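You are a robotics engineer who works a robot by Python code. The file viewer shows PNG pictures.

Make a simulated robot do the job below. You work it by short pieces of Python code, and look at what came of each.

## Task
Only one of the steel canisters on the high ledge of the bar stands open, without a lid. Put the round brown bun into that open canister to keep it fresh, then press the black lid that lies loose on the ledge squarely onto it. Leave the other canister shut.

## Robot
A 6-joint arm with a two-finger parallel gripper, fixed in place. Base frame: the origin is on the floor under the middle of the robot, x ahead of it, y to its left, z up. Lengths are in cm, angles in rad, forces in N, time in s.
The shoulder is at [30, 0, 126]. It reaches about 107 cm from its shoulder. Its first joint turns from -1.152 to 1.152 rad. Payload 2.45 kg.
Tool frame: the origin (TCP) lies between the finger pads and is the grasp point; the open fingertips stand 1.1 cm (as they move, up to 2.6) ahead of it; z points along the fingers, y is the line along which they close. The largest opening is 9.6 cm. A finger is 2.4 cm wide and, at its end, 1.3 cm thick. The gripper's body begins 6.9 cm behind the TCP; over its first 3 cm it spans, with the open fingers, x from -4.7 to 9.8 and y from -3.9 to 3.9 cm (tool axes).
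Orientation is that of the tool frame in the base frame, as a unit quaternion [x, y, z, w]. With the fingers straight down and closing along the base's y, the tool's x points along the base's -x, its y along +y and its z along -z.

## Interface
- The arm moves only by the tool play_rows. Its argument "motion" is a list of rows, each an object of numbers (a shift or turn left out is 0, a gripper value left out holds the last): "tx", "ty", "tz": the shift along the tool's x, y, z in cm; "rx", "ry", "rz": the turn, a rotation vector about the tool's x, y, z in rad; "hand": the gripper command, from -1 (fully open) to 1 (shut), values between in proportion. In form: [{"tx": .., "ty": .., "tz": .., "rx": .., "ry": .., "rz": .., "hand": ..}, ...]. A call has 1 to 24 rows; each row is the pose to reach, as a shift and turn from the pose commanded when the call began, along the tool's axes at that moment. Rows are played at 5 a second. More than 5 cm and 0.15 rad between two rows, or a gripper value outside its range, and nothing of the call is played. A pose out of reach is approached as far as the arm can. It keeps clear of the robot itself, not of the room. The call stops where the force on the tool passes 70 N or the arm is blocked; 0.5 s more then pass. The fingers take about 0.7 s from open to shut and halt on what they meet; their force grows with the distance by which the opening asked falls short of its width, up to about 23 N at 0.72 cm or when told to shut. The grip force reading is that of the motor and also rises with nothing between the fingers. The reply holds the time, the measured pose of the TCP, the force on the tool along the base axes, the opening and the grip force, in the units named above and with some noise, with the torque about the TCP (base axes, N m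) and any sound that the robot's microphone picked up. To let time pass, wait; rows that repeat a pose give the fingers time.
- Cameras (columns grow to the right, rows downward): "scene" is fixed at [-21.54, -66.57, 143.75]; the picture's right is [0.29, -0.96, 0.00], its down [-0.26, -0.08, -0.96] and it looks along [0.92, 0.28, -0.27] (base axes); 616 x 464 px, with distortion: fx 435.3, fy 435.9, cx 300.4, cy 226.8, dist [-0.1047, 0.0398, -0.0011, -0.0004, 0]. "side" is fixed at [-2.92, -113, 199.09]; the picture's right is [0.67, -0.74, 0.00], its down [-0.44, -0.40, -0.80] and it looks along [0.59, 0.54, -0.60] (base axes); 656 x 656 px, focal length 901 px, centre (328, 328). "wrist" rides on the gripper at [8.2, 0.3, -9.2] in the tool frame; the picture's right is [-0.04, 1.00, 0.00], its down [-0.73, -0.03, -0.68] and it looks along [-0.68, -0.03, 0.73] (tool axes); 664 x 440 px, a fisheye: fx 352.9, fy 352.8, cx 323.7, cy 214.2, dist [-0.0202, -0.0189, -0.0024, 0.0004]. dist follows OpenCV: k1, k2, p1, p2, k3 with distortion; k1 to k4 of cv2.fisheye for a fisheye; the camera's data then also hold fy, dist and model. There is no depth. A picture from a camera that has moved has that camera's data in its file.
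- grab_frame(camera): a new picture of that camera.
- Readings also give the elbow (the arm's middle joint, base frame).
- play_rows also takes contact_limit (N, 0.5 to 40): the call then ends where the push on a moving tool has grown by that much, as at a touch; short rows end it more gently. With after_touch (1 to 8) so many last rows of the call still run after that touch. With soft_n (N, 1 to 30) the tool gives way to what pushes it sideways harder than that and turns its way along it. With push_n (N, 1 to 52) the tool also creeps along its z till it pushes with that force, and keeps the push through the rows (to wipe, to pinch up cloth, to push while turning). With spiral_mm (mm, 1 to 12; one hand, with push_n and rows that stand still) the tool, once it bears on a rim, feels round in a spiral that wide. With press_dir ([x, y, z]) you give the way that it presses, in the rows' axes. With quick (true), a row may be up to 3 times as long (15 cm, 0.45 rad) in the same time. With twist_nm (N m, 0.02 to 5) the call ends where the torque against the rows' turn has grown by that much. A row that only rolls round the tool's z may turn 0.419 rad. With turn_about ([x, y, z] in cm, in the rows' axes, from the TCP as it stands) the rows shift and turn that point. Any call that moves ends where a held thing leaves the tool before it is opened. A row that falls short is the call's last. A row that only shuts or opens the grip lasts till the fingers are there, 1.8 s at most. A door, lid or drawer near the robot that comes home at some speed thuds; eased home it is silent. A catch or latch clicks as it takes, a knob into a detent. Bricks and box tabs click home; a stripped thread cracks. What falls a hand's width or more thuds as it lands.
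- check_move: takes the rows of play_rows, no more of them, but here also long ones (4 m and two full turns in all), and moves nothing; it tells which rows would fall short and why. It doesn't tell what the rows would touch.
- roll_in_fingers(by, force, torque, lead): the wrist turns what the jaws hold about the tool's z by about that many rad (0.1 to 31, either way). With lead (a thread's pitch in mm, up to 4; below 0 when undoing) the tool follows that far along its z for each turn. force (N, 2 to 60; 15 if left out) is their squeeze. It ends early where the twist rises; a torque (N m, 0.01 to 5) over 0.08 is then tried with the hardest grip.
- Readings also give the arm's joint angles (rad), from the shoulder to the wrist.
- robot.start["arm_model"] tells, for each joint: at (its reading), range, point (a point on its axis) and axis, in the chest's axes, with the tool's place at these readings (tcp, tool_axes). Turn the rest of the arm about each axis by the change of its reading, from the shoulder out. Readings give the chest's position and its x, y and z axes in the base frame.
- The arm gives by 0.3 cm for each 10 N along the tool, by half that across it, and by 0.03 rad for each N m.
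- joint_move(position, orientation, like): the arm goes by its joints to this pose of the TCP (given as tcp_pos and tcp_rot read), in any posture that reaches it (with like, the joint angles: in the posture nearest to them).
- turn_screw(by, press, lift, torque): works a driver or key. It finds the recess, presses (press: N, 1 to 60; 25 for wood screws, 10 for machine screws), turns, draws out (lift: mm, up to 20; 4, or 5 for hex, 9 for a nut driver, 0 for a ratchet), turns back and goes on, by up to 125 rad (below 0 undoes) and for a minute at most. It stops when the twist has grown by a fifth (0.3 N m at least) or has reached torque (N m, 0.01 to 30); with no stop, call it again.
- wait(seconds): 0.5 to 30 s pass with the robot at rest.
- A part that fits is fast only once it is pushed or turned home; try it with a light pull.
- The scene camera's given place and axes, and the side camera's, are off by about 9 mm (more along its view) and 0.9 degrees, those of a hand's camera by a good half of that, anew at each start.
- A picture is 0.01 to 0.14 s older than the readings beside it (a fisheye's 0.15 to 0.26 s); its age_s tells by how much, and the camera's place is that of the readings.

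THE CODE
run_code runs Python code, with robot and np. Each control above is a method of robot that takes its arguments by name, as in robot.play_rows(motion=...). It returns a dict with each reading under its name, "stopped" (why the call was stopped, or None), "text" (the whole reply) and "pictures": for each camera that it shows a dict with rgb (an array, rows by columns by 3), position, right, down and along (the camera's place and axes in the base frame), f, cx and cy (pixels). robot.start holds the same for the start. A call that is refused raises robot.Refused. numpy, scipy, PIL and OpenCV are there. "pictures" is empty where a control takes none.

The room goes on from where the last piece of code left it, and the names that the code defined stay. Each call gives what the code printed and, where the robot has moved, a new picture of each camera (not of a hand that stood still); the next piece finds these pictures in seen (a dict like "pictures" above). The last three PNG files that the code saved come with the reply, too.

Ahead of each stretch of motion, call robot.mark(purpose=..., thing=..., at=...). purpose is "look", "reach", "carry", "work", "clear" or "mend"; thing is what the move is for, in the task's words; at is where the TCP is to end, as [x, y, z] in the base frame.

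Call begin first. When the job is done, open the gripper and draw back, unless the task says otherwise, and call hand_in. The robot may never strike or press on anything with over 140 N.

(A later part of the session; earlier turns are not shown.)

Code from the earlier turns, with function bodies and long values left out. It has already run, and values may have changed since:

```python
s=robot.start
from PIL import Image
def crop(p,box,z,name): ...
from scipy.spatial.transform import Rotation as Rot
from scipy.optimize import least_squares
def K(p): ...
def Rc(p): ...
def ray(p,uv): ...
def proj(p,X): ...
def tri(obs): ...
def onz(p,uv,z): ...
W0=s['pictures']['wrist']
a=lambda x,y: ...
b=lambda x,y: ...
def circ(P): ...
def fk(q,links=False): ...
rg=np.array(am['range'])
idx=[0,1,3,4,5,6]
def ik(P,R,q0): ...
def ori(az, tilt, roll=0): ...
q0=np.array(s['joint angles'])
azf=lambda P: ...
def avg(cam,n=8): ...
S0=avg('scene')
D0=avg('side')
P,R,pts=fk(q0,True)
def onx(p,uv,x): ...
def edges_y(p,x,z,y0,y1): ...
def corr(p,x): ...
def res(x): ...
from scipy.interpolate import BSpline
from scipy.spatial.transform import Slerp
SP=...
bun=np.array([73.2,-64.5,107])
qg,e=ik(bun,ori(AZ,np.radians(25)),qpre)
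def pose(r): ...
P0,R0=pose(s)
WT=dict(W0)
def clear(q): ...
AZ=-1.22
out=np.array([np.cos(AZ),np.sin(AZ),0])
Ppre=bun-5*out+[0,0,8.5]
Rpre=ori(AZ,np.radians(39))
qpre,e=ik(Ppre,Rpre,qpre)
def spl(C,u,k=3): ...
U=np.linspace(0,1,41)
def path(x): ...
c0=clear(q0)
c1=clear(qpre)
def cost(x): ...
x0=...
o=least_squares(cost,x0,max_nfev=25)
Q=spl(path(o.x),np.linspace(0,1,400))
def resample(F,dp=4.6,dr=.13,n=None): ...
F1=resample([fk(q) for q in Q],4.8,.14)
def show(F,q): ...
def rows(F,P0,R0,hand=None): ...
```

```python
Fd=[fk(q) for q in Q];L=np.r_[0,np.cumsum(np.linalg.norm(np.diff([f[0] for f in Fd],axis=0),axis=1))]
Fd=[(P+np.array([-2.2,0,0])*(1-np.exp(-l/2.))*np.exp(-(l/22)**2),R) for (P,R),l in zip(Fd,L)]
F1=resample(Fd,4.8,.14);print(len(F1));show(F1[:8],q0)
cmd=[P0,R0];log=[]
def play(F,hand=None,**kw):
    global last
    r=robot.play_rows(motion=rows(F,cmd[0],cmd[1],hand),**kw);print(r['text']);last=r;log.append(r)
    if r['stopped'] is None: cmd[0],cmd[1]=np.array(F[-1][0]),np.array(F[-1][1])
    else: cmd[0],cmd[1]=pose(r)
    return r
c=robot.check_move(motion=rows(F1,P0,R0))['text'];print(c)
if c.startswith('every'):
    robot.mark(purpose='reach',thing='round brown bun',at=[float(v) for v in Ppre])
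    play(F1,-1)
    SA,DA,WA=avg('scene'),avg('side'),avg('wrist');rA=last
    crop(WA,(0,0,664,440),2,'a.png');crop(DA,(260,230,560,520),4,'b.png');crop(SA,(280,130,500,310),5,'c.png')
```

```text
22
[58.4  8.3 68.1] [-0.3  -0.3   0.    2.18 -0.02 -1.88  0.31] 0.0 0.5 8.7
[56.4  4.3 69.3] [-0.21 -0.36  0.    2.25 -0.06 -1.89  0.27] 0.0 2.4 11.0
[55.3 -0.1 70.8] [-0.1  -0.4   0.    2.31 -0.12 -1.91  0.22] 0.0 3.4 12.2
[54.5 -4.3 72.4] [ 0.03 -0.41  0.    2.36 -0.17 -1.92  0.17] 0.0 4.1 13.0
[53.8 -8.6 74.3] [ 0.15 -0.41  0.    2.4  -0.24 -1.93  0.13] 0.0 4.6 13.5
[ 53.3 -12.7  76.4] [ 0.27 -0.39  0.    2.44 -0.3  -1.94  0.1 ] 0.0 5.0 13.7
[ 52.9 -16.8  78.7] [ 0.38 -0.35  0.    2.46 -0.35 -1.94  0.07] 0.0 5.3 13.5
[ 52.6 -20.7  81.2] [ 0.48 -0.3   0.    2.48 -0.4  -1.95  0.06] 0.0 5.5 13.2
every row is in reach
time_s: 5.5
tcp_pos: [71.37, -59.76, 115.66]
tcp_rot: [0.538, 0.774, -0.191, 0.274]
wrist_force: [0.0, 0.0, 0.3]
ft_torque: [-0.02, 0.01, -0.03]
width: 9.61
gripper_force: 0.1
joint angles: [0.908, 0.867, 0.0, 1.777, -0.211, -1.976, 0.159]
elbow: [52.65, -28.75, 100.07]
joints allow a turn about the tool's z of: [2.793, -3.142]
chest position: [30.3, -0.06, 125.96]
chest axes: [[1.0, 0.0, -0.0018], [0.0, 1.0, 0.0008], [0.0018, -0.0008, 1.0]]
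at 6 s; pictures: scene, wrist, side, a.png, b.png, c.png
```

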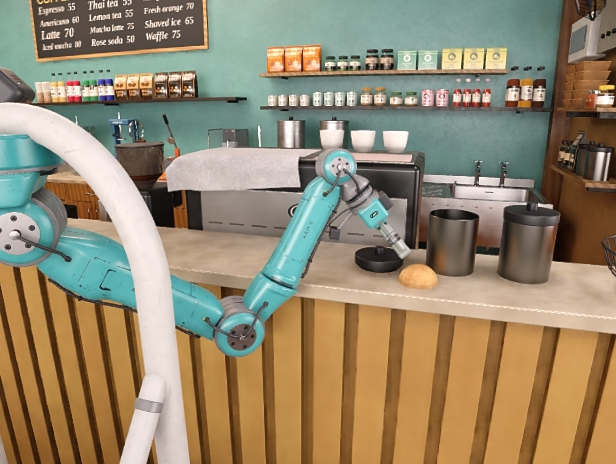

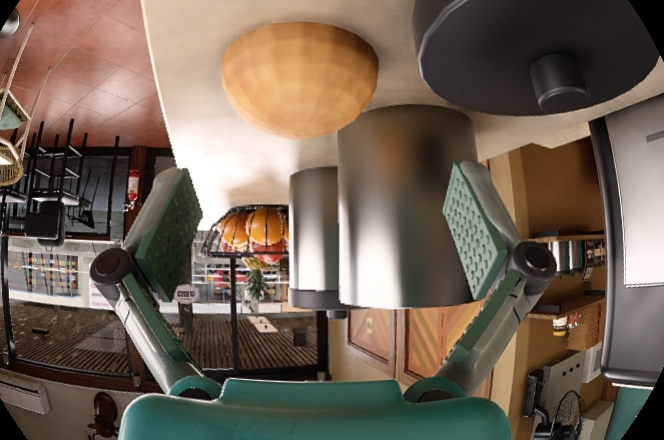

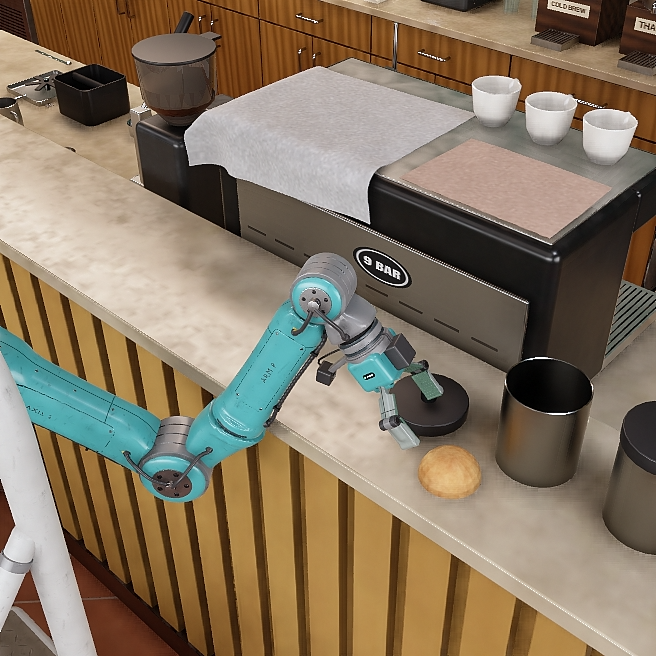

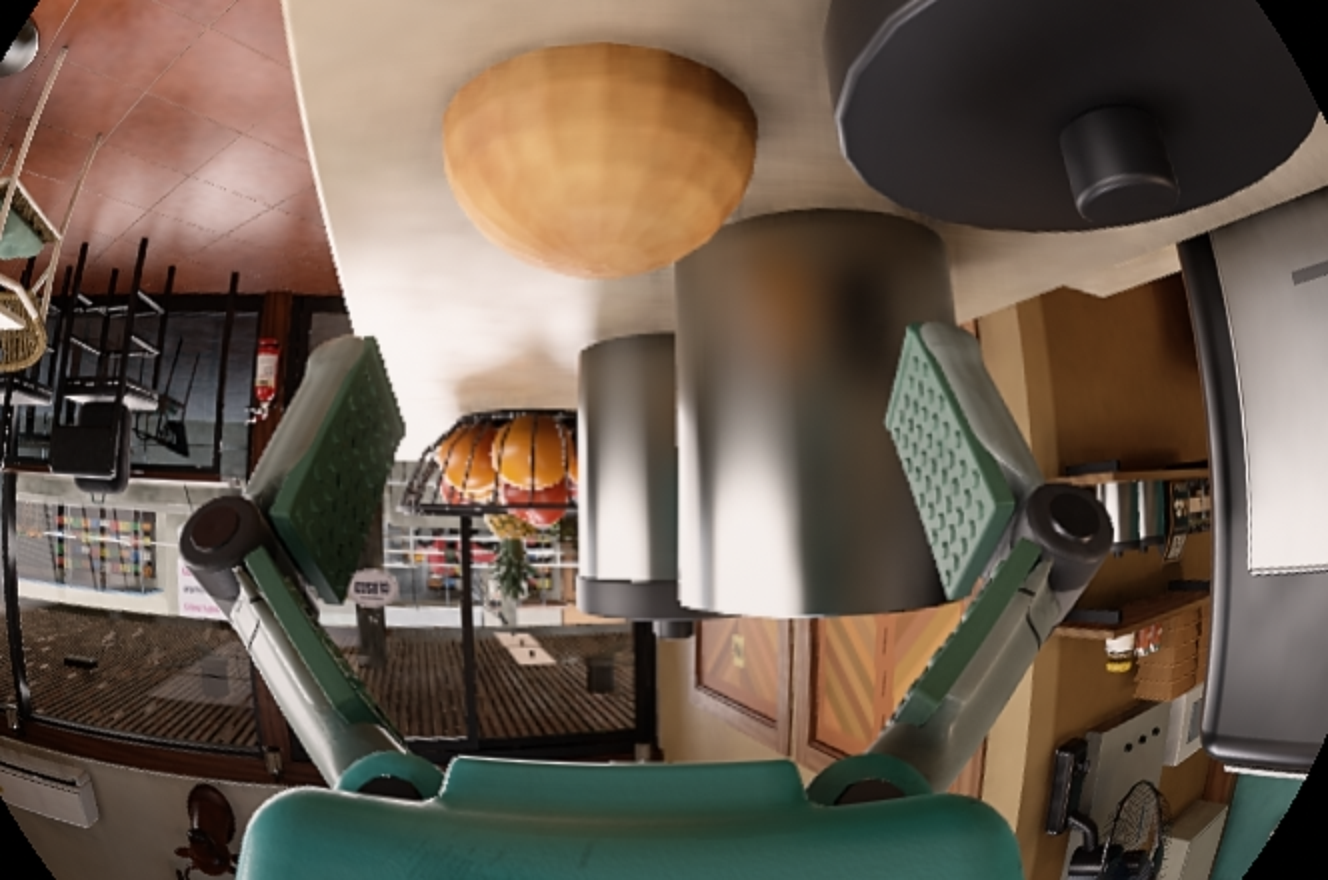

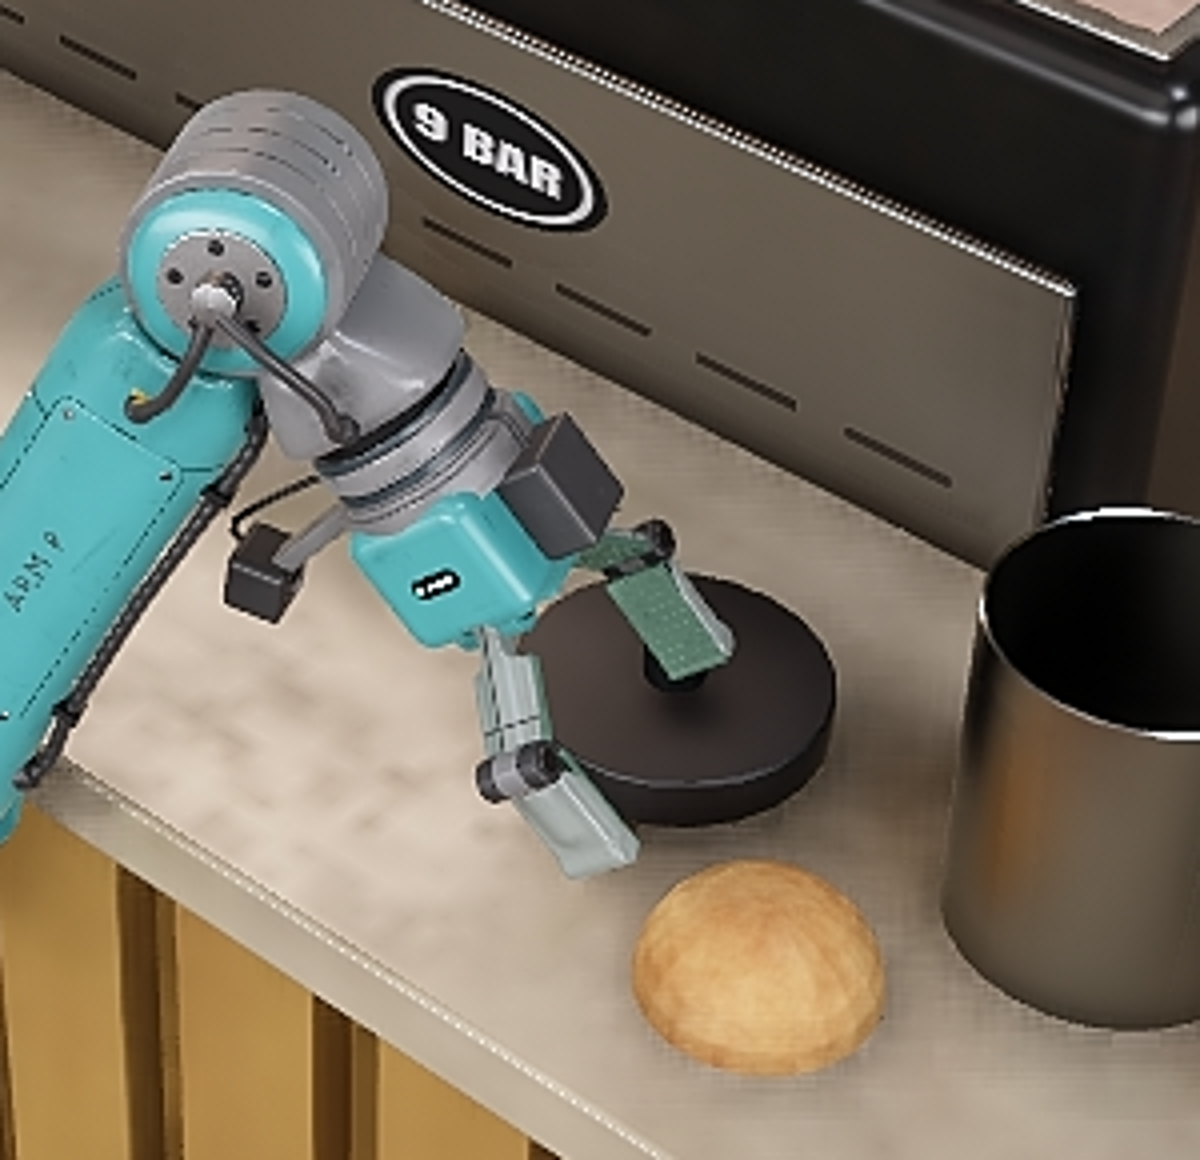

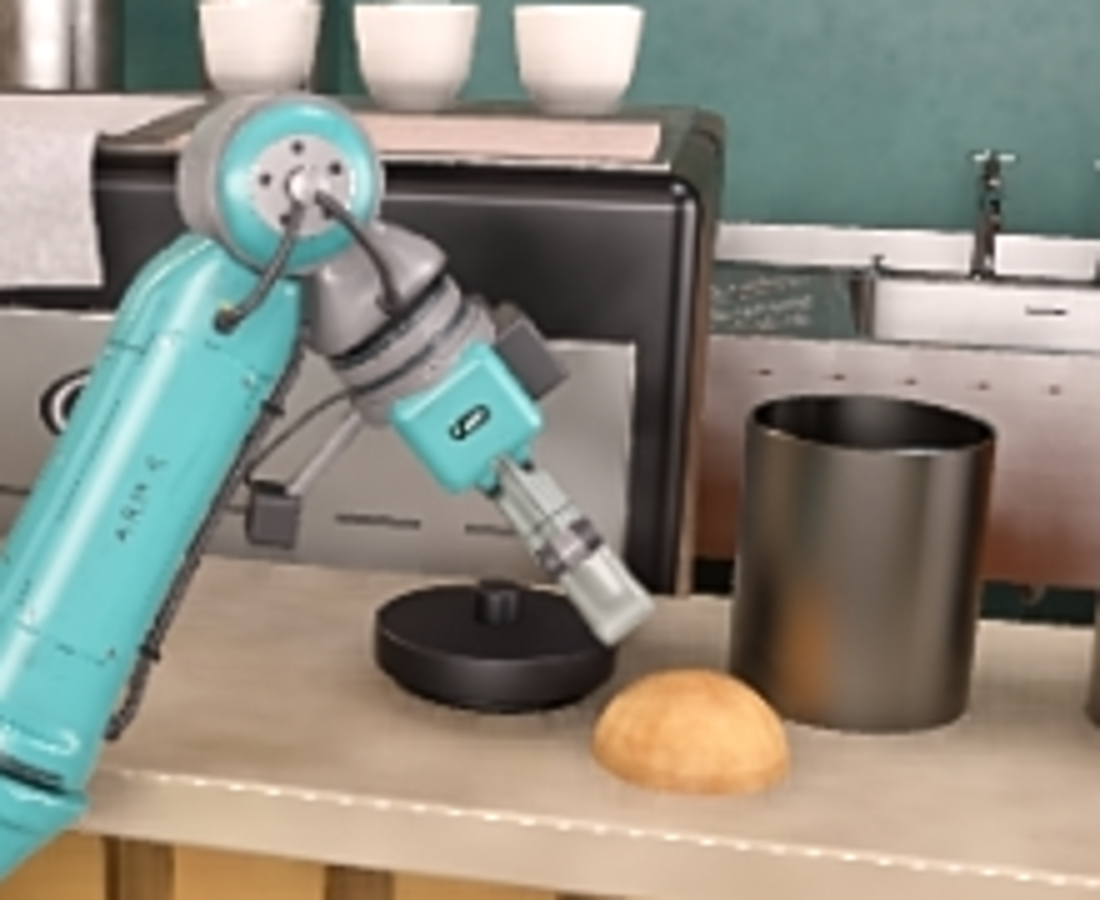

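```python
w=lambda x,y:(x/2-.5,y/2-.5)
b2=lambda x,y:(260+x/4-.5,230+y/4-.5)
c2=lambda x,y:(280+x/5-.5,130+y/5-.5)
PA,RA=pose(rA)
print(RA.T@(WA['position']-PA),Rc(WA)@RA,Rc(WT))
print(Rpre.T@(WA['position']-Ppre),Rc(WA)@Rpre)
for i in range(3):
    p=robot.grab_frame(camera='wrist')['pictures']['wrist'];print(p['position'],p['along'])
print(fk(np.array(rA['joint angles']))[0])
crop(WA,(80,150,220,320),7,'a.png');crop(WA,(430,150,570,320),7,'b.png');crop(DA,(365,345,455,455),10,'c.png')
```

```text
[ 8.114  0.257 -9.202] [[-0.039  0.999  0.001]
 [-0.733 -0.028 -0.68 ]
 [-0.679 -0.028  0.733]] [[-0.041  0.999 -0.001]
 [-0.734 -0.031 -0.679]
 [-0.678 -0.027  0.734]]
[ 8.08   0.11  -9.374] [[-0.035  0.999 -0.001]
 [-0.732 -0.027 -0.68 ]
 [-0.68  -0.023  0.733]]
[ 67.4  -48.33 117.7 ] [ 0.318 -0.937 -0.142]
[ 67.4  -48.33 117.7 ] [ 0.318 -0.937 -0.142]
[ 67.4  -48.33 117.7 ] [ 0.318 -0.937 -0.142]
[ 71.213 -59.721 115.863]
at 6 s; pictures: a.png, b.png, c.png
```

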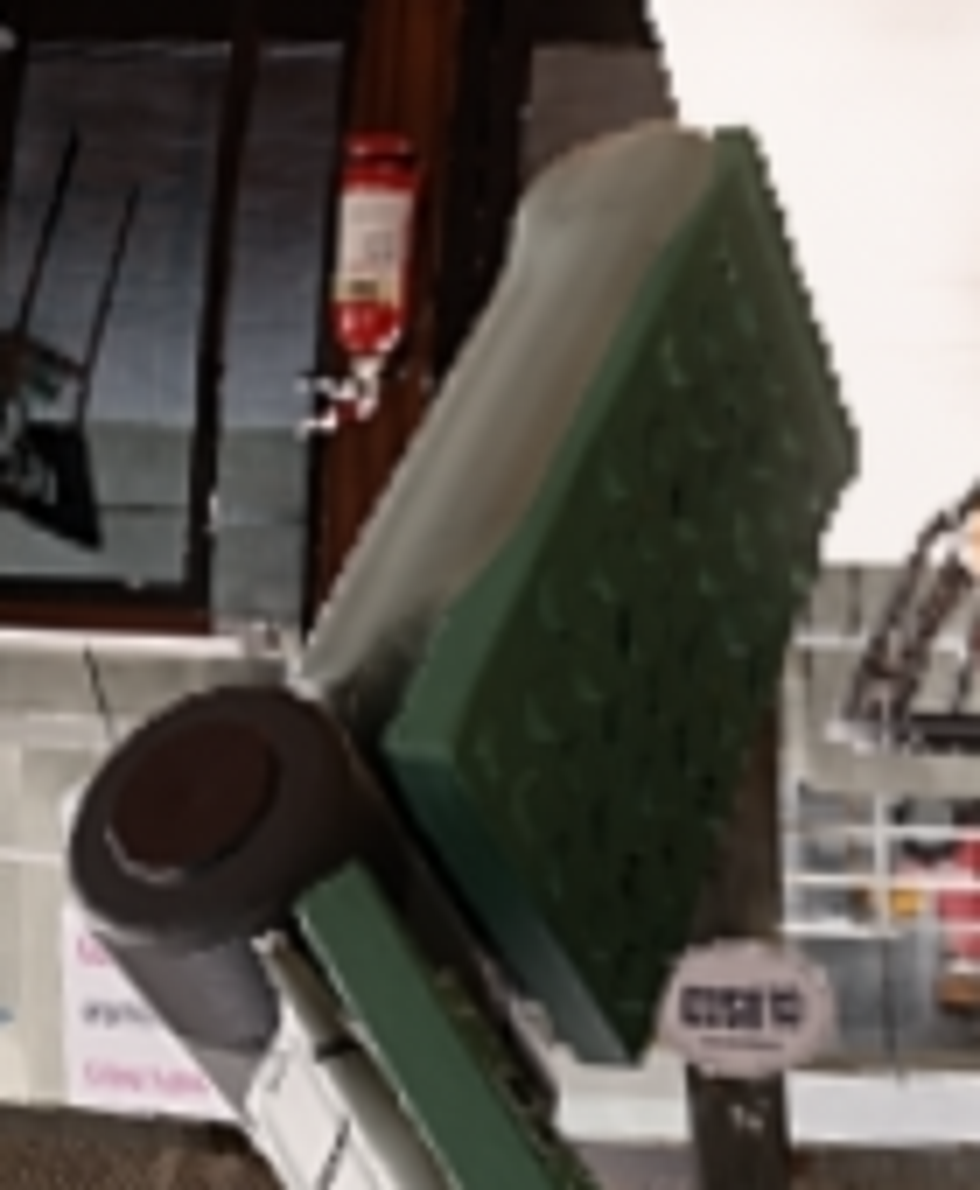

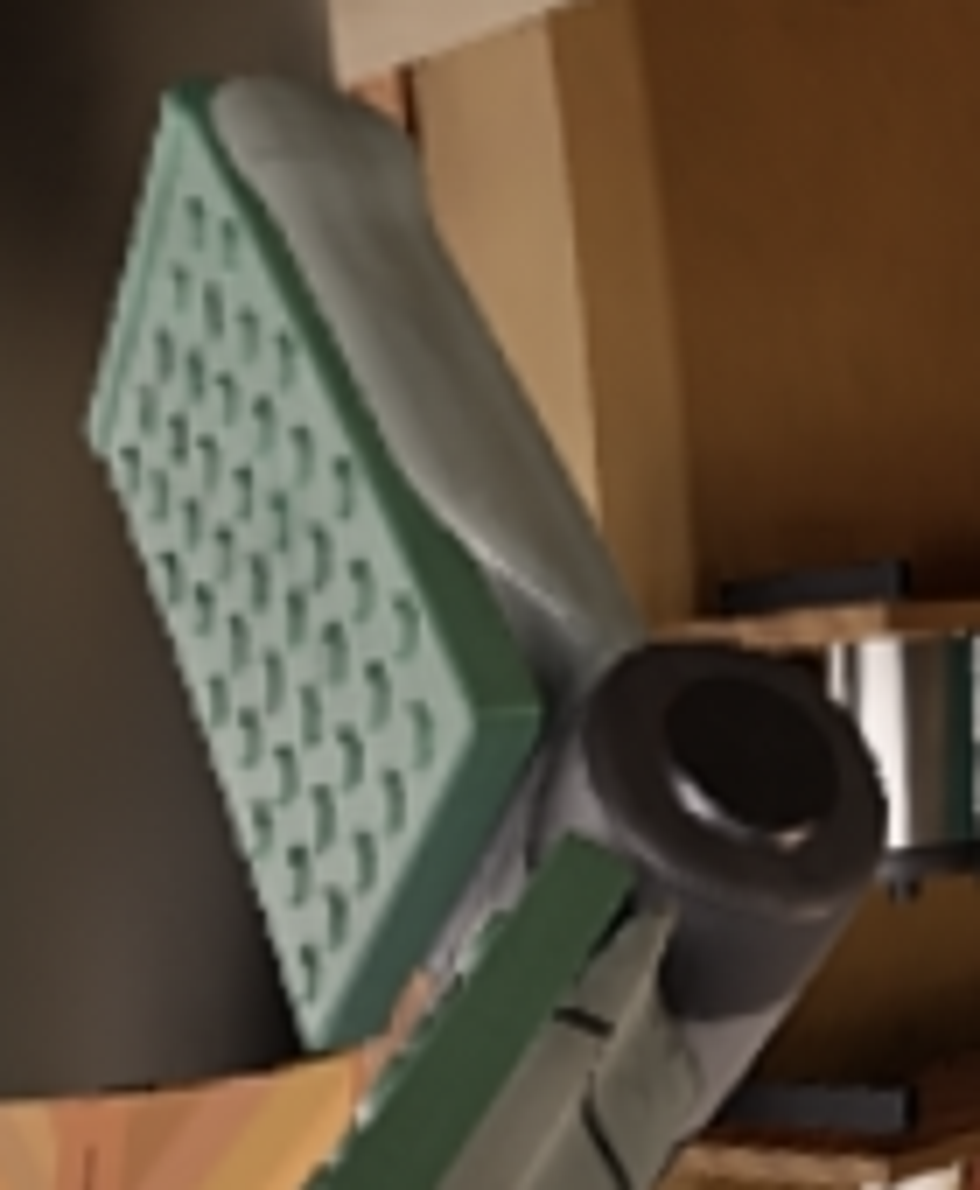

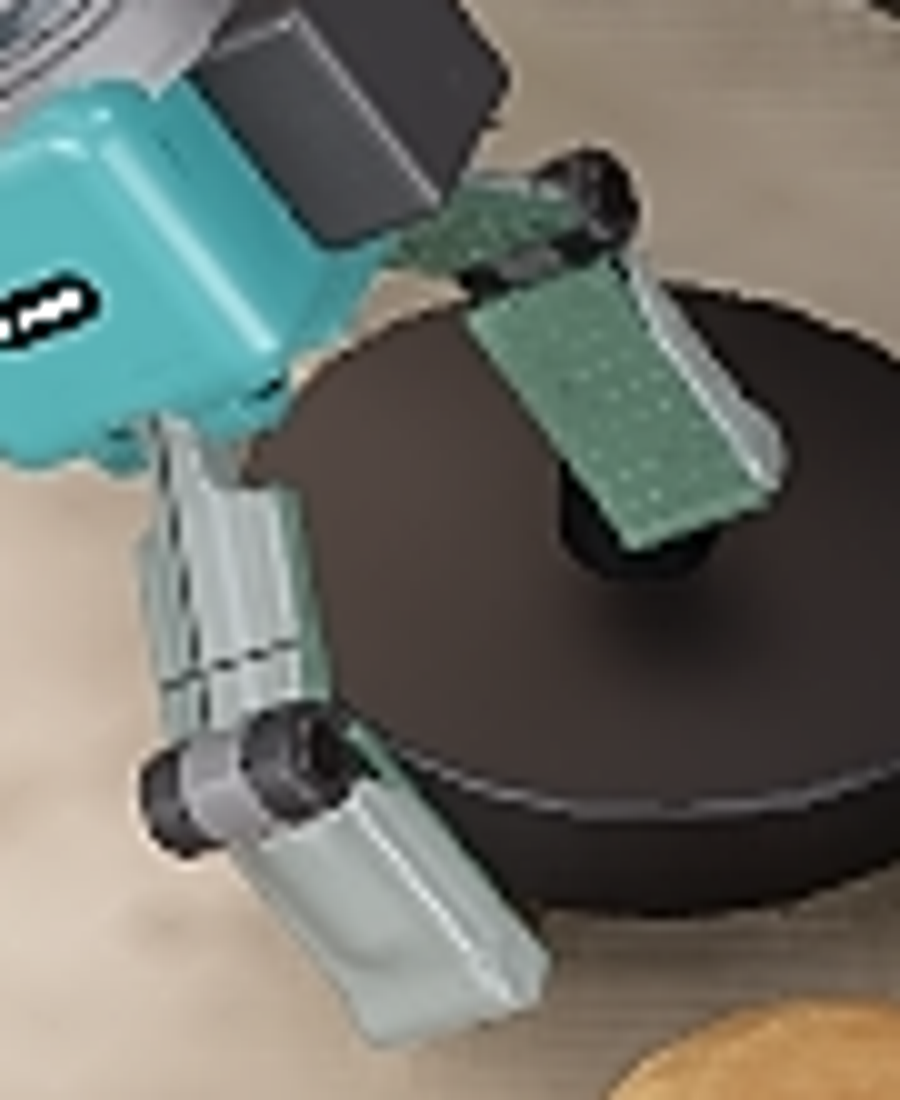

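```python
CT=np.array([8.2,.26,-9.19]);RT=Rot.from_matrix((Rc(WA)@RA+Rc(WT))/2).as_matrix()
def toolof(W):
    R=Rot.from_matrix(Rc(W).T@RT).as_matrix();return W['position']-R@CT,R
def corrW(W,x):
    P,R=toolof(W);return corr(W,np.r_[R@x[:3],R@x[3:6]])
TH=np.linspace(0,2*np.pi,361)
def ring(c,z,r): return np.c_[c[0]+r*np.cos(TH),c[1]+r*np.sin(TH),TH*0+z]
def dcurve(uv,pts):
    pts=np.array(pts,float).reshape(-1,2);m=(uv[1:]+uv[:-1])/2
    i=np.argmin(((pts[:,None]-m[None])**2).sum(2),1);t=uv[i+1]-uv[i];t/=np.linalg.norm(t,axis=1)[:,None]
    d=pts-m[i];return t[:,0]*d[:,1]-t[:,1]*d[:,0]
def rring(p,c,z,r,pts): return dcurve(proj(p,ring(c,z,r)),pts)
def rcyl(p,c,r,pts):
    d=ray(p,pts).reshape(-1,3);h=np.linalg.norm(d[:,:2],axis=1);v=np.array(c[:2])-p['position'][:2]
    return (np.abs(d[:,0]*v[1]-d[:,1]*v[0])/h-r)*p['f']/(np.linalg.norm(v)/h)
def rell(p,c,rad,pts):
    d=ray(p,pts).reshape(-1,3)/rad;d/=np.linalg.norm(d,axis=1)[:,None];v=(np.array(c)-p['position'])/rad
    return (np.linalg.norm(np.cross(d,v),axis=1)-1)*rad[0]*p['f']/np.linalg.norm(np.array(c)-p['position'])
def rline(p,X,e,pts):
    n=np.cross(np.array(X)-p['position'],e);n/=np.linalg.norm(n);return ray(p,pts).reshape(-1,3)@n*p['f']
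wl=lambda x,y:(80+x/7-.5,150+y/7-.5);wr=lambda x,y:(430+x/7-.5,150+y/7-.5);d3=lambda x,y:(365+x/10-.5,345+y/10-.5)
b3=lambda x,y:(400+x/10-.5,425+y/10-.5);c3=lambda x,y:(345+x/10-.5,235+y/10-.5)
M=lambda f,l:[f(*v) for v in l]
init=dict(ex=65,ez=105,cx=84.7,cy=-71.4,cr=5.9,cz=119.2,lx=81.5,ly=-54.2,lr=6.1,lz=108.6,lb=106.7,kr=1.15,kz=110.6,bx=73.2,by=-64.5,br=4.4,bz=106,bh=3.6,b0=4.2,
 px=1.15,pz=1.1,pr=-2.8,py=4.85,nx=1.4,ny=6.1,nz=-3.7,ww=4,ew=5,pl=5.4)
names=list(init)
class V: pass
def unpack(x):
    v=V();v.__dict__.update(zip(names,x[18:]));return corr(S0,x[:6]),corr(D0,x[6:12]),v
PAt,RAt=toolof(WA);qA=np.array(rA['joint angles']);ptsA=fk(qA,True)[2]
def resA(x,parts=False):
    S,D,v=unpack(x);W=corrW(WA,x[12:18]);T=lambda l:PAt+np.array(l,float)@RAt.T
    r={'prior':np.r_[x[:3]/.7,x[3:6]/.01,x[6:9]/.7,x[9:12]/.01,x[12:15]/.35,x[15:18]/.006,(v.pz-1.1)/.05,(v.px-1.15)/.08]}
    r['padW']=(proj(W,T([[v.px,-4.8,v.pz],[-v.px,-4.8,v.pz],[v.px,-v.py,v.pr],[-v.px,-v.py,v.pr],[v.nx,-v.ny,v.nz],[v.px,4.8,v.pz],[-v.px,4.8,v.pz],[v.px,v.py,v.pr],[-v.px,v.py,v.pr],[v.nx,v.ny,v.nz]]))
        -(M(wl,[(750,127),(860,445),(452,755),(638,1064),(197,795)])+M(wr,[(168,88),(84,425),(476,712),(310,1050),(752,757)]))).ravel()
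    r['padD']=(proj(D,T([[v.px,4.8,v.pz],[-v.px,4.8,v.pz],[v.px,v.py,v.pr],[-v.px,-4.8,v.pz],[-v.nx,-v.ny,v.nz],[-v.nx,v.ny,v.nz]]))-M(d3,[(630,555),(770,508),(466,312),(553,965),(322,752),(612,192)])).ravel()/.6
    r['kS']=(proj(S,T([[0,-v.ny,v.nz]]))-c2(568,547)).ravel()/.7
    ax6=RAt@np.array([-np.sin(qA[6]),-np.cos(qA[6]),0]);X=T([0,0,-22.16])+v.ww*ax6
    r['cap']=np.r_[proj(D,X)-b2(222,288),proj(S,X)-c2(301,186)]/.8
    X=ptsA[3]+v.ew*np.array([-np.sin(qA[0]),-np.cos(qA[0]),0]);r['elb']=np.r_[proj(D,X)-(172,483),proj(S,X)-(240.5,336)]/2.5
    r['st']=np.r_[(proj(S,pts[5]+[.1,.1,-.15])-(117,323.2))/1.5,(proj(D,pts[5]+[.1,.1,-.15])-(82.8,377.8))/2,(proj(D,[60.41,10.07,66.3])-(103.5,464.5))/2]
    E=[v.ex,0,v.ez-.1];r['edge']=np.r_[rline(S,E,[0,1,0],[a(0,520),a(1200,650),(70,254)]),rline(D,E,[0,1,0],[b(0,610),b(590,997),(0,240)]),rline(W,E,[0,1,0],M(w,[(284,10),(308,150),(348,310)]))/2]/.7
    c=(v.cx,v.cy)
    r['rim']=np.r_[rring(D,c,v.cz,v.cr,M(b,[(539,205),(680,108),(894,238),(760,340),(600,296),(820,143)])),rring(S,c,v.cz,v.cr,M(a,[(560,119),(600,177),(480,162),(660,135)])),rring(W,c,v.cz,v.cr,M(w,[(740,614),(800,617),(880,613)]))/2]/.6
    r['base']=np.r_[rring(D,c,v.ez,v.cr,M(b,[(560,590),(690,630),(780,610)])),rring(S,c,v.ez,v.cr,M(a,[(570,457),(640,449)])),rring(W,c,v.ez,v.cr,M(w,[(750,217),(820,208),(900,217)]))/2]/.6
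    r['cyl']=np.r_[rcyl(D,c,v.cr,M(b,[(504,480),(527,290),(873,340),(832,535)])),rcyl(S,c,v.cr,M(a,[(446,170),(431,360),(692,210),(672,410)])),rcyl(W,c,v.cr,M(w,[(676,290),(678,450),(679,580),(951,280)]))/2]/.5
    c=(v.lx,v.ly)
    r['lid']=np.r_[rring(D,c,v.lz,v.lr,M(b,[(72,283),(230,171),(397,280),(245,386)])),rring(S,c,v.lz,v.lr,M(c3,[(200,125),(480,135),(350,271)])),rring(W,c,v.lz,v.lr,M(w,[(880,195),(960,225),(1040,232),(1230,190),(1300,138),(836,120),(900,12)]))/3]/.5
    r['lidb']=np.r_[rring(D,c,v.lb,v.lr,M(b3,[(320,119),(100,74),(540,62)])),rring(S,c,v.lb,v.lr,M(c3,[(350,350)])),rcyl(S,c,v.lr,M(c3,[(99,220),(588,240)]))]/.5
    r['knob']=np.r_[rcyl(D,c,v.kr,M(b,[(204,255),(268,255)])),rcyl(S,c,v.kr,M(c2,[(476,600),(518,600)])),rcyl(W,c,v.kr,M(w,[(1065,170),(1171,160)]))/2,rring(W,c,v.lz,v.kr,M(w,[(1110,105),(1080,115)]))/2,rring(W,c,v.kz,v.kr-.1,M(w,[(1125,223)]))/2,rring(D,c,v.kz,v.kr-.1,M(b,[(236,217)])),rring(D,c,v.lz,v.kr,M(d3,[(640,583)])),rring(S,c,v.kz,v.kr-.1,M(c2,[(497,579)]))]/.5
    c=(v.bx,v.by,v.bz);rad=np.array([v.br,v.br,v.bh])
    r['bun']=np.r_[rell(D,c,rad,M(b3,[(180,480),(250,310),(490,199),(700,275),(816,510)])),rell(S,c,rad,M(c3,[(535,430),(610,330),(730,287),(860,340),(930,460)])),rell(W,c,rad,M(w,[(443,135),(475,228),(600,278),(715,235),(758,135)]))/3]/.5
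    r['bunb']=np.r_[rring(D,c,v.ez,v.b0,M(b3,[(520,742),(380,717),(670,718)])),rring(S,c,v.ez,v.b0,M(c3,[(760,542),(640,528)])),rring(W,c,v.ez,v.b0,M(w,[(605,42),(520,56),(690,58)]))/3]/.5
    return r if parts else np.concatenate(list(r.values()))
o=least_squares(resA,np.r_[np.zeros(18),list(init.values())],loss='soft_l1',x_scale='jac');XA=o.x
sd=np.sqrt(np.diag(np.linalg.pinv(o.jac.T@o.jac)))
print(o.cost,XA[:18]);print({n:(round(float(u),2),round(float(e),2)) for n,u,e in zip(names,XA[18:],sd[18:])})
for k,u in resA(XA,True).items(): print(k,u.round(1))
print(PAt)
```

```text
32.45337116264086 [-0.522 -0.476  1.286  0.004 -0.002  0.009  0.385  0.399  0.003  0.003  0.015  0.012 -0.155  0.165  0.239  0.005 -0.003 -0.009]
{'ex': (63.63, 0.06), 'ez': (107.05, 0.08), 'cx': (82.98, 0.08), 'cy': (-72.01, 0.09), 'cr': (5.75, 0.03), 'cz': (120.55, 0.07), 'lx': (79.96, 0.07), 'ly': (-55.06, 0.06), 'lr': (5.95, 0.04), 'lz': (110.03, 0.08), 'lb': (108.04, 0.1), 'kr': (1.16, 0.04), 'kz': (111.82, 0.08), 'bx': (72.01, 0.05), 'by': (-65.08, 0.07), 'br': (4.37, 0.05), 'bz': (107.07, 0.28), 'bh': (3.92, 0.33), 'b0': (4.38, 0.07), 'px': (1.16, 0.02), 'pz': (1.08, 0.05), 'pr': (-3.2, 0.07), 'py': (4.95, 0.03), 'nx': (1.33, 0.07), 'ny': (6.03, 0.07), 'nz': (-3.65, 0.08), 'ww': (3.71, 0.25), 'ew': (4.96, 0.47), 'pl': (280.03, 0.0)}
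prior [-0.7 -0.7  1.8  0.4 -0.2  0.9  0.6  0.6  0.   0.3  1.5  1.2 -0.4  0.5  0.7  0.9 -0.5 -1.6 -0.4  0.1]
padW [ 1.7  0.   1.   0.8 -0.5 -0.4  0.2  0.7 -0.9  0.5 -0.3 -0.5  0.3 -0.9 -0.2  0.6  0.2 -0.7 -0.4 -0.1]
padD [ 0.8 -0.2 -0.9 -0.2 -0.1  1.5  0.  -1.   0.8 -0.1 -0.4  0.7]
kS [0.9 0.4]
cap [-0.5 -0.2 -0.1 -0.5]
elb [-0.6 -0.3 -0.1  0.3]
st [ 0.1  1.6  0.2 -0.6  0.  -0.5]
edge [-0.9 -0.2 -0.2  0.3  0.2  0.3 -0.2 -0.2  0.3]
rim [ 0.3  0.7 -0.2  1.   0.4  0.3  0.2 -0.2  0.6 -0.1  0.1 -0.3 -0.1]
base [ 0.1  0.   0.1 -0.5 -0.9  0.3  0.2  0. ]
cyl [-1.8 -0.1 -0.9  0.  -0.3 -0.4 -0.3  0.6 -0.6  0.1  0.5  0.4]
lid [ 1.3 -0.4  0.   0.3 -0.3  0.1 -0.4 -0.6 -0.5 -0.6 -1.9 -1.6  0.1  0.4]
lidb [ 1.  -0.3 -0.1 -0.5 -0.2  0.5]
knob [ 0.1  0.1 -1.1 -1.1  1.4  1.7 -3.1 -3.7 -0.2  0.7 -0.9 -0.2]
bun [ 0.1 -0.3  0.4  0.2 -0.1  0.6 -1.1  0.3 -1.  -0.1 -0.2  0.6 -0.3  0.3 -0.1]
bunb [-0.1  0.1  0.2 -0.5  0.4  0.1 -0.4 -0. ]
[ 71.382 -59.821 115.732]
at 6 s; pictures: none, as the robot has not moved
```

```python
S1,D1,v=unpack(XA)
def clear(q):
    P,R,pt=fk(q,True)
    C=np.vstack([P+SP[:,:3]@R.T,[pt[4]+(pt[5]-pt[4])*u for u in (0,.12,.25,.5,.75)],[pt[3]+(pt[4]-pt[3])*u for u in (0,.4,.6,.8)]]);rr=np.r_[SP[:,3],[3.6]*5,6.3,4.2,4,3.8]
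    dx=63.6-C[:,0];dz=C[:,2]-107.05
    return np.where((dx>0)&(dz>0),np.hypot(dx,dz),np.maximum(dx,dz))-rr
# outer points of the open fingers
FP=np.array([[x,sg*y,z] for sg in (1,-1) for x in (-1.25,0,1.25) for y,z in [(4.8,1.1),(6.1,1.1),(6.1,0),(6.15,-1),(6.2,-2),(6.3,-2.8),(6.65,-3.05),(6.85,-3.65),(6.6,-4.3),(5.5,-6)]])
def dcyl(X,c,r,z):
    dr=np.linalg.norm(X[:,:2]-np.array(c),axis=1)-r;dz=X[:,2]-z
    return np.where((dr>0)&(dz>0),np.hypot(dr,dz),np.maximum(dr,dz)).min()
def bungrasp(AZ,t,h=.3,inn=.55):
    R=ori(AZ,np.radians(t));out=np.array([np.cos(AZ),np.sin(AZ),0])
    return np.array([v.bx,v.by,v.ez+h])-inn*out-R@[1.16,0,1.45],R
print('now',clear(qA)[10:])
for AZ in [-1.0,-1.1,-1.22,-1.3]:
  for t in [21,24,27]:
    P,R=bungrasp(AZ,t);q,e=ik(P,R,qA);X=P+FP@R.T
    print(AZ,t,P,q.round(2),round(e,2),'arm',clear(q)[10:].min().round(1),'lid',dcyl(X,(v.lx,v.ly),v.lr,v.lz).round(2),'can',dcyl(X,(v.cx,v.cy),v.cr,v.cz).round(1))
def overlay(p,curves,box,z,name):
    from PIL import ImageDraw
    im=Image.fromarray(p['rgb']).crop(box);im=im.resize((im.width*z,im.height*z),Image.BICUBIC);d=ImageDraw.Draw(im)
    for C in curves:
        for u in (proj(p,C).reshape(-1,2)+.5-box[:2])*z: d.ellipse([u[0]-1,u[1]-1,u[0]+1,u[1]+1],fill=(0,255,0))
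    im.save(name)
cv=[ring((v.bx,v.by),v.ez+h,v.br*np.sqrt(1-(h/3.95)**2))[::6] for h in (0,1,2,3)]+[ring((v.lx,v.ly),z,r)[::6] for z,r in [(v.lz,v.lr),(v.lz,v.kr),(v.kz,v.kr)]]
overlay(corrW(WA,XA[12:18]),cv,(200,0,664,160),3,'a.png');crop(WA,(210,10,390,150),6,'b.png')
```

```text
now [ 2.045  3.086  5.272 10.645 16.495  4.743  4.47   3.483  2.522]
-1.0 21 [ 72.019 -65.088 109.123] [ 1.    0.97  0.    1.4  -0.   -2.01  0.  ] 0.0 arm 3.3 lid 0.56 can 4.5
-1.0 24 [ 71.968 -65.01  109.15 ] [ 1.    0.94  0.    1.45 -0.   -1.98  0.  ] 0.0 arm 3.3 lid 0.51 can 4.5
-1.0 27 [ 71.917 -64.93  109.172] [ 1.    0.92  0.    1.5  -0.   -1.94  0.  ] 0.0 arm 3.4 lid 0.45 can 4.6
-1.1 21 [ 72.017 -65.089 109.123] [ 0.99  0.97  0.    1.4  -0.04 -2.01  0.09] 0.0 arm 2.9 lid 0.71 can 3.8
-1.1 24 [ 71.975 -65.006 109.15 ] [ 0.98  0.95  0.    1.45 -0.05 -1.98  0.09] 0.0 arm 2.8 lid 0.6 can 3.9
-1.1 27 [ 71.932 -64.921 109.172] [ 0.98  0.92  0.    1.49 -0.06 -1.94  0.08] 0.0 arm 2.8 lid 0.48 can 4.0
-1.22 21 [ 72.016 -65.09  109.123] [ 0.97  0.98  0.    1.39 -0.1  -2.01  0.19] 0.08 arm 2.4 lid 0.94 can 3.1
-1.22 24 [ 71.984 -65.002 109.15 ] [ 0.97  0.95  0.    1.44 -0.11 -1.98  0.19] 0.0 arm 2.2 lid 0.8 can 3.2
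-1.22 27 [ 71.951 -64.913 109.172] [ 0.96  0.92  0.    1.49 -0.12 -1.95  0.18] 0.0 arm 2.1 lid 0.66 can 3.3
-1.3 21 [ 72.015 -65.09  109.123] [ 0.96  0.98  0.    1.38 -0.13 -2.01  0.26] 0.16 arm 2.1 lid 1.18 can 2.7
-1.3 24 [ 71.99 -65.   109.15] [ 0.96  0.95  0.    1.43 -0.15 -1.98  0.25] 0.0 arm 1.8 lid 1.03 can 2.8
-1.3 27 [ 71.965 -64.909 109.172] [ 0.95  0.93  0.    1.48 -0.17 -1.95  0.25] 0.0 arm 1.6 lid 0.88 can 2.8
at 6 s; pictures: a.png, b.png
```

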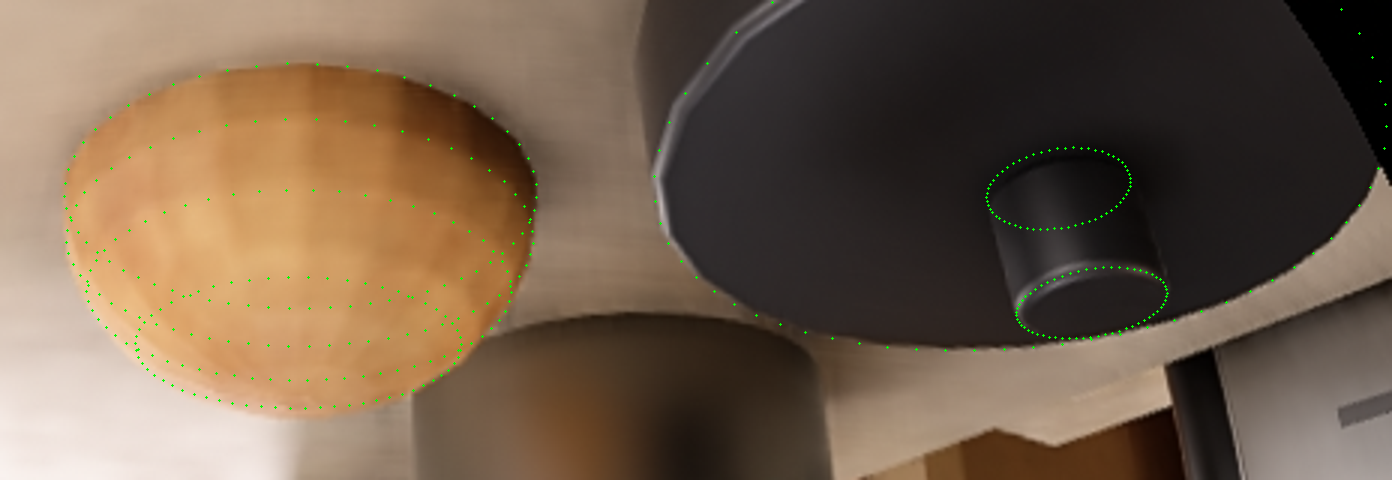

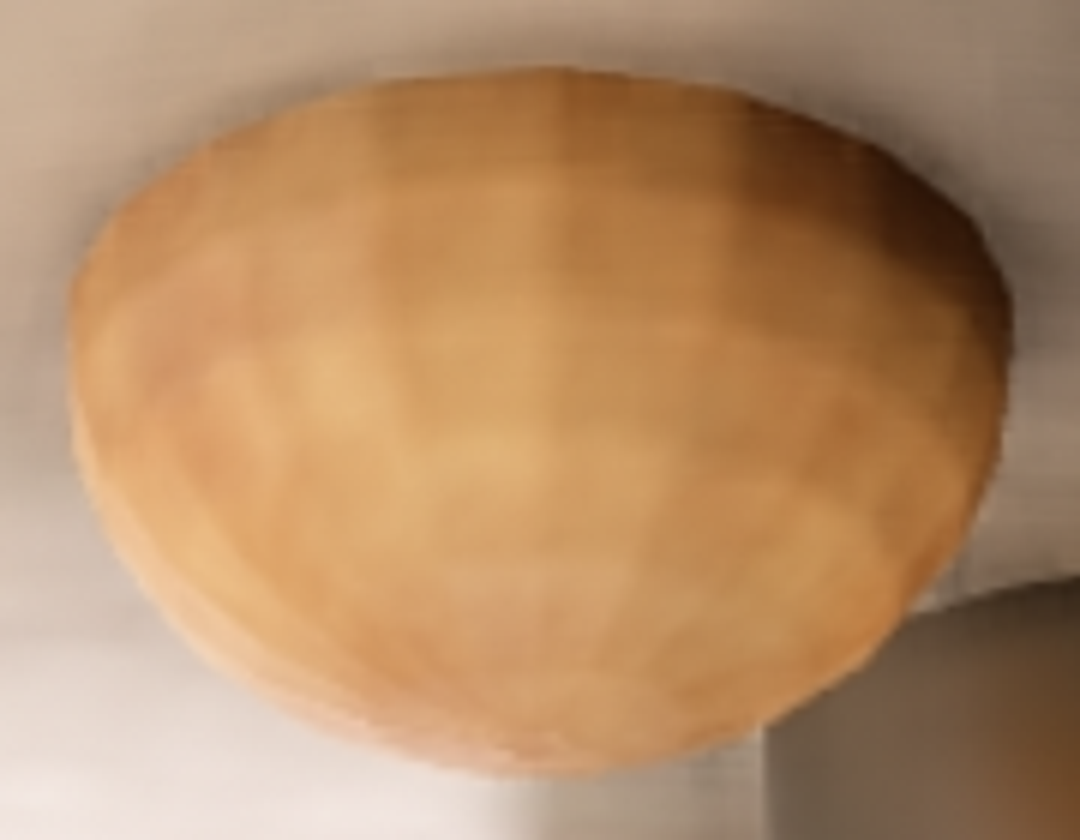

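```python
def curve(W,n=200):
    # W: control points [x,y,z,azimuth,tilt in degrees]
    C=spl(np.array(W,float),np.linspace(0,1,n));return [(c[:3],ori(c[3],np.radians(c[4]))) for c in C]
AZg=-1.18;Pg,Rg=bungrasp(AZg,24,h=.33,inn=.6);print(Pg)
F=resample(curve([[*Ppre,-1.22,39],[*(Pg-4*Rg[:,2]),AZg,30],[*Pg,AZg,24]]),2.2,.08);show(F,qA)
print([dcyl(P+FP@R.T,(v.lx,v.ly),v.lr,v.lz).round(2) for P,R in F])
robot.mark(purpose='reach',thing='round brown bun',at=[float(u) for u in Pg])
play(F,-1)
SB,DB,WB=avg('scene'),avg('side'),avg('wrist');rB=last;print(toolof(WB)[0])
overlay(corrW(WB,XA[12:18]),cv[:4],(0,0,664,440),2,'a.png');crop(DB,(380,370,520,520),7,'b.png');crop(SB,(350,210,470,310),8,'c.png')
```

```text
[ 71.962 -64.957 109.18 ]
[ 71.5 -60.7 114.8] [ 0.92  0.88  0.    1.72 -0.19 -1.98  0.16] 0.0 6.0 2.1
[ 71.5 -62.2 113.4] [ 0.94  0.9   0.    1.64 -0.15 -1.98  0.15] 0.0 4.5 2.4
[ 71.6 -63.5 111.8] [ 0.96  0.92  0.    1.56 -0.12 -1.99  0.15] 0.0 2.9 2.6
[ 71.8 -64.6 110. ] [ 0.97  0.94  0.    1.48 -0.1  -1.98  0.15] 0.0 1.2 2.5
[ 72.  -65.  109.2] [ 0.97  0.95  0.    1.45 -0.09 -1.98  0.15] 0.0 0.3 2.4
[np.float64(3.15), np.float64(1.76), np.float64(0.46), np.float64(0.65), np.float64(0.71)]
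time_s: 7.0
tcp_pos: [71.82, -65.18, 109.37]
tcp_rot: [0.547, 0.812, -0.115, 0.17]
wrist_force: [-0.2, -0.5, 0.5]
ft_torque: [0.01, 0.0, 0.0]
width: 9.61
gripper_force: 0.2
joint angles: [0.979, 0.951, 0.0, 1.447, -0.087, -1.99, 0.155]
elbow: [51.75, -32.42, 103.88]
joints allow a turn about the tool's z of: [2.793, -3.142]
chest position: [30.3, -0.08, 125.96]
chest axes: [[1.0, -0.0001, -0.0018], [0.0001, 1.0, 0.0009], [0.0018, -0.0009, 1.0]]
[ 71.775 -65.126 109.339]
at 7 s; pictures: scene, wrist, side, a.png, b.png, c.png
```

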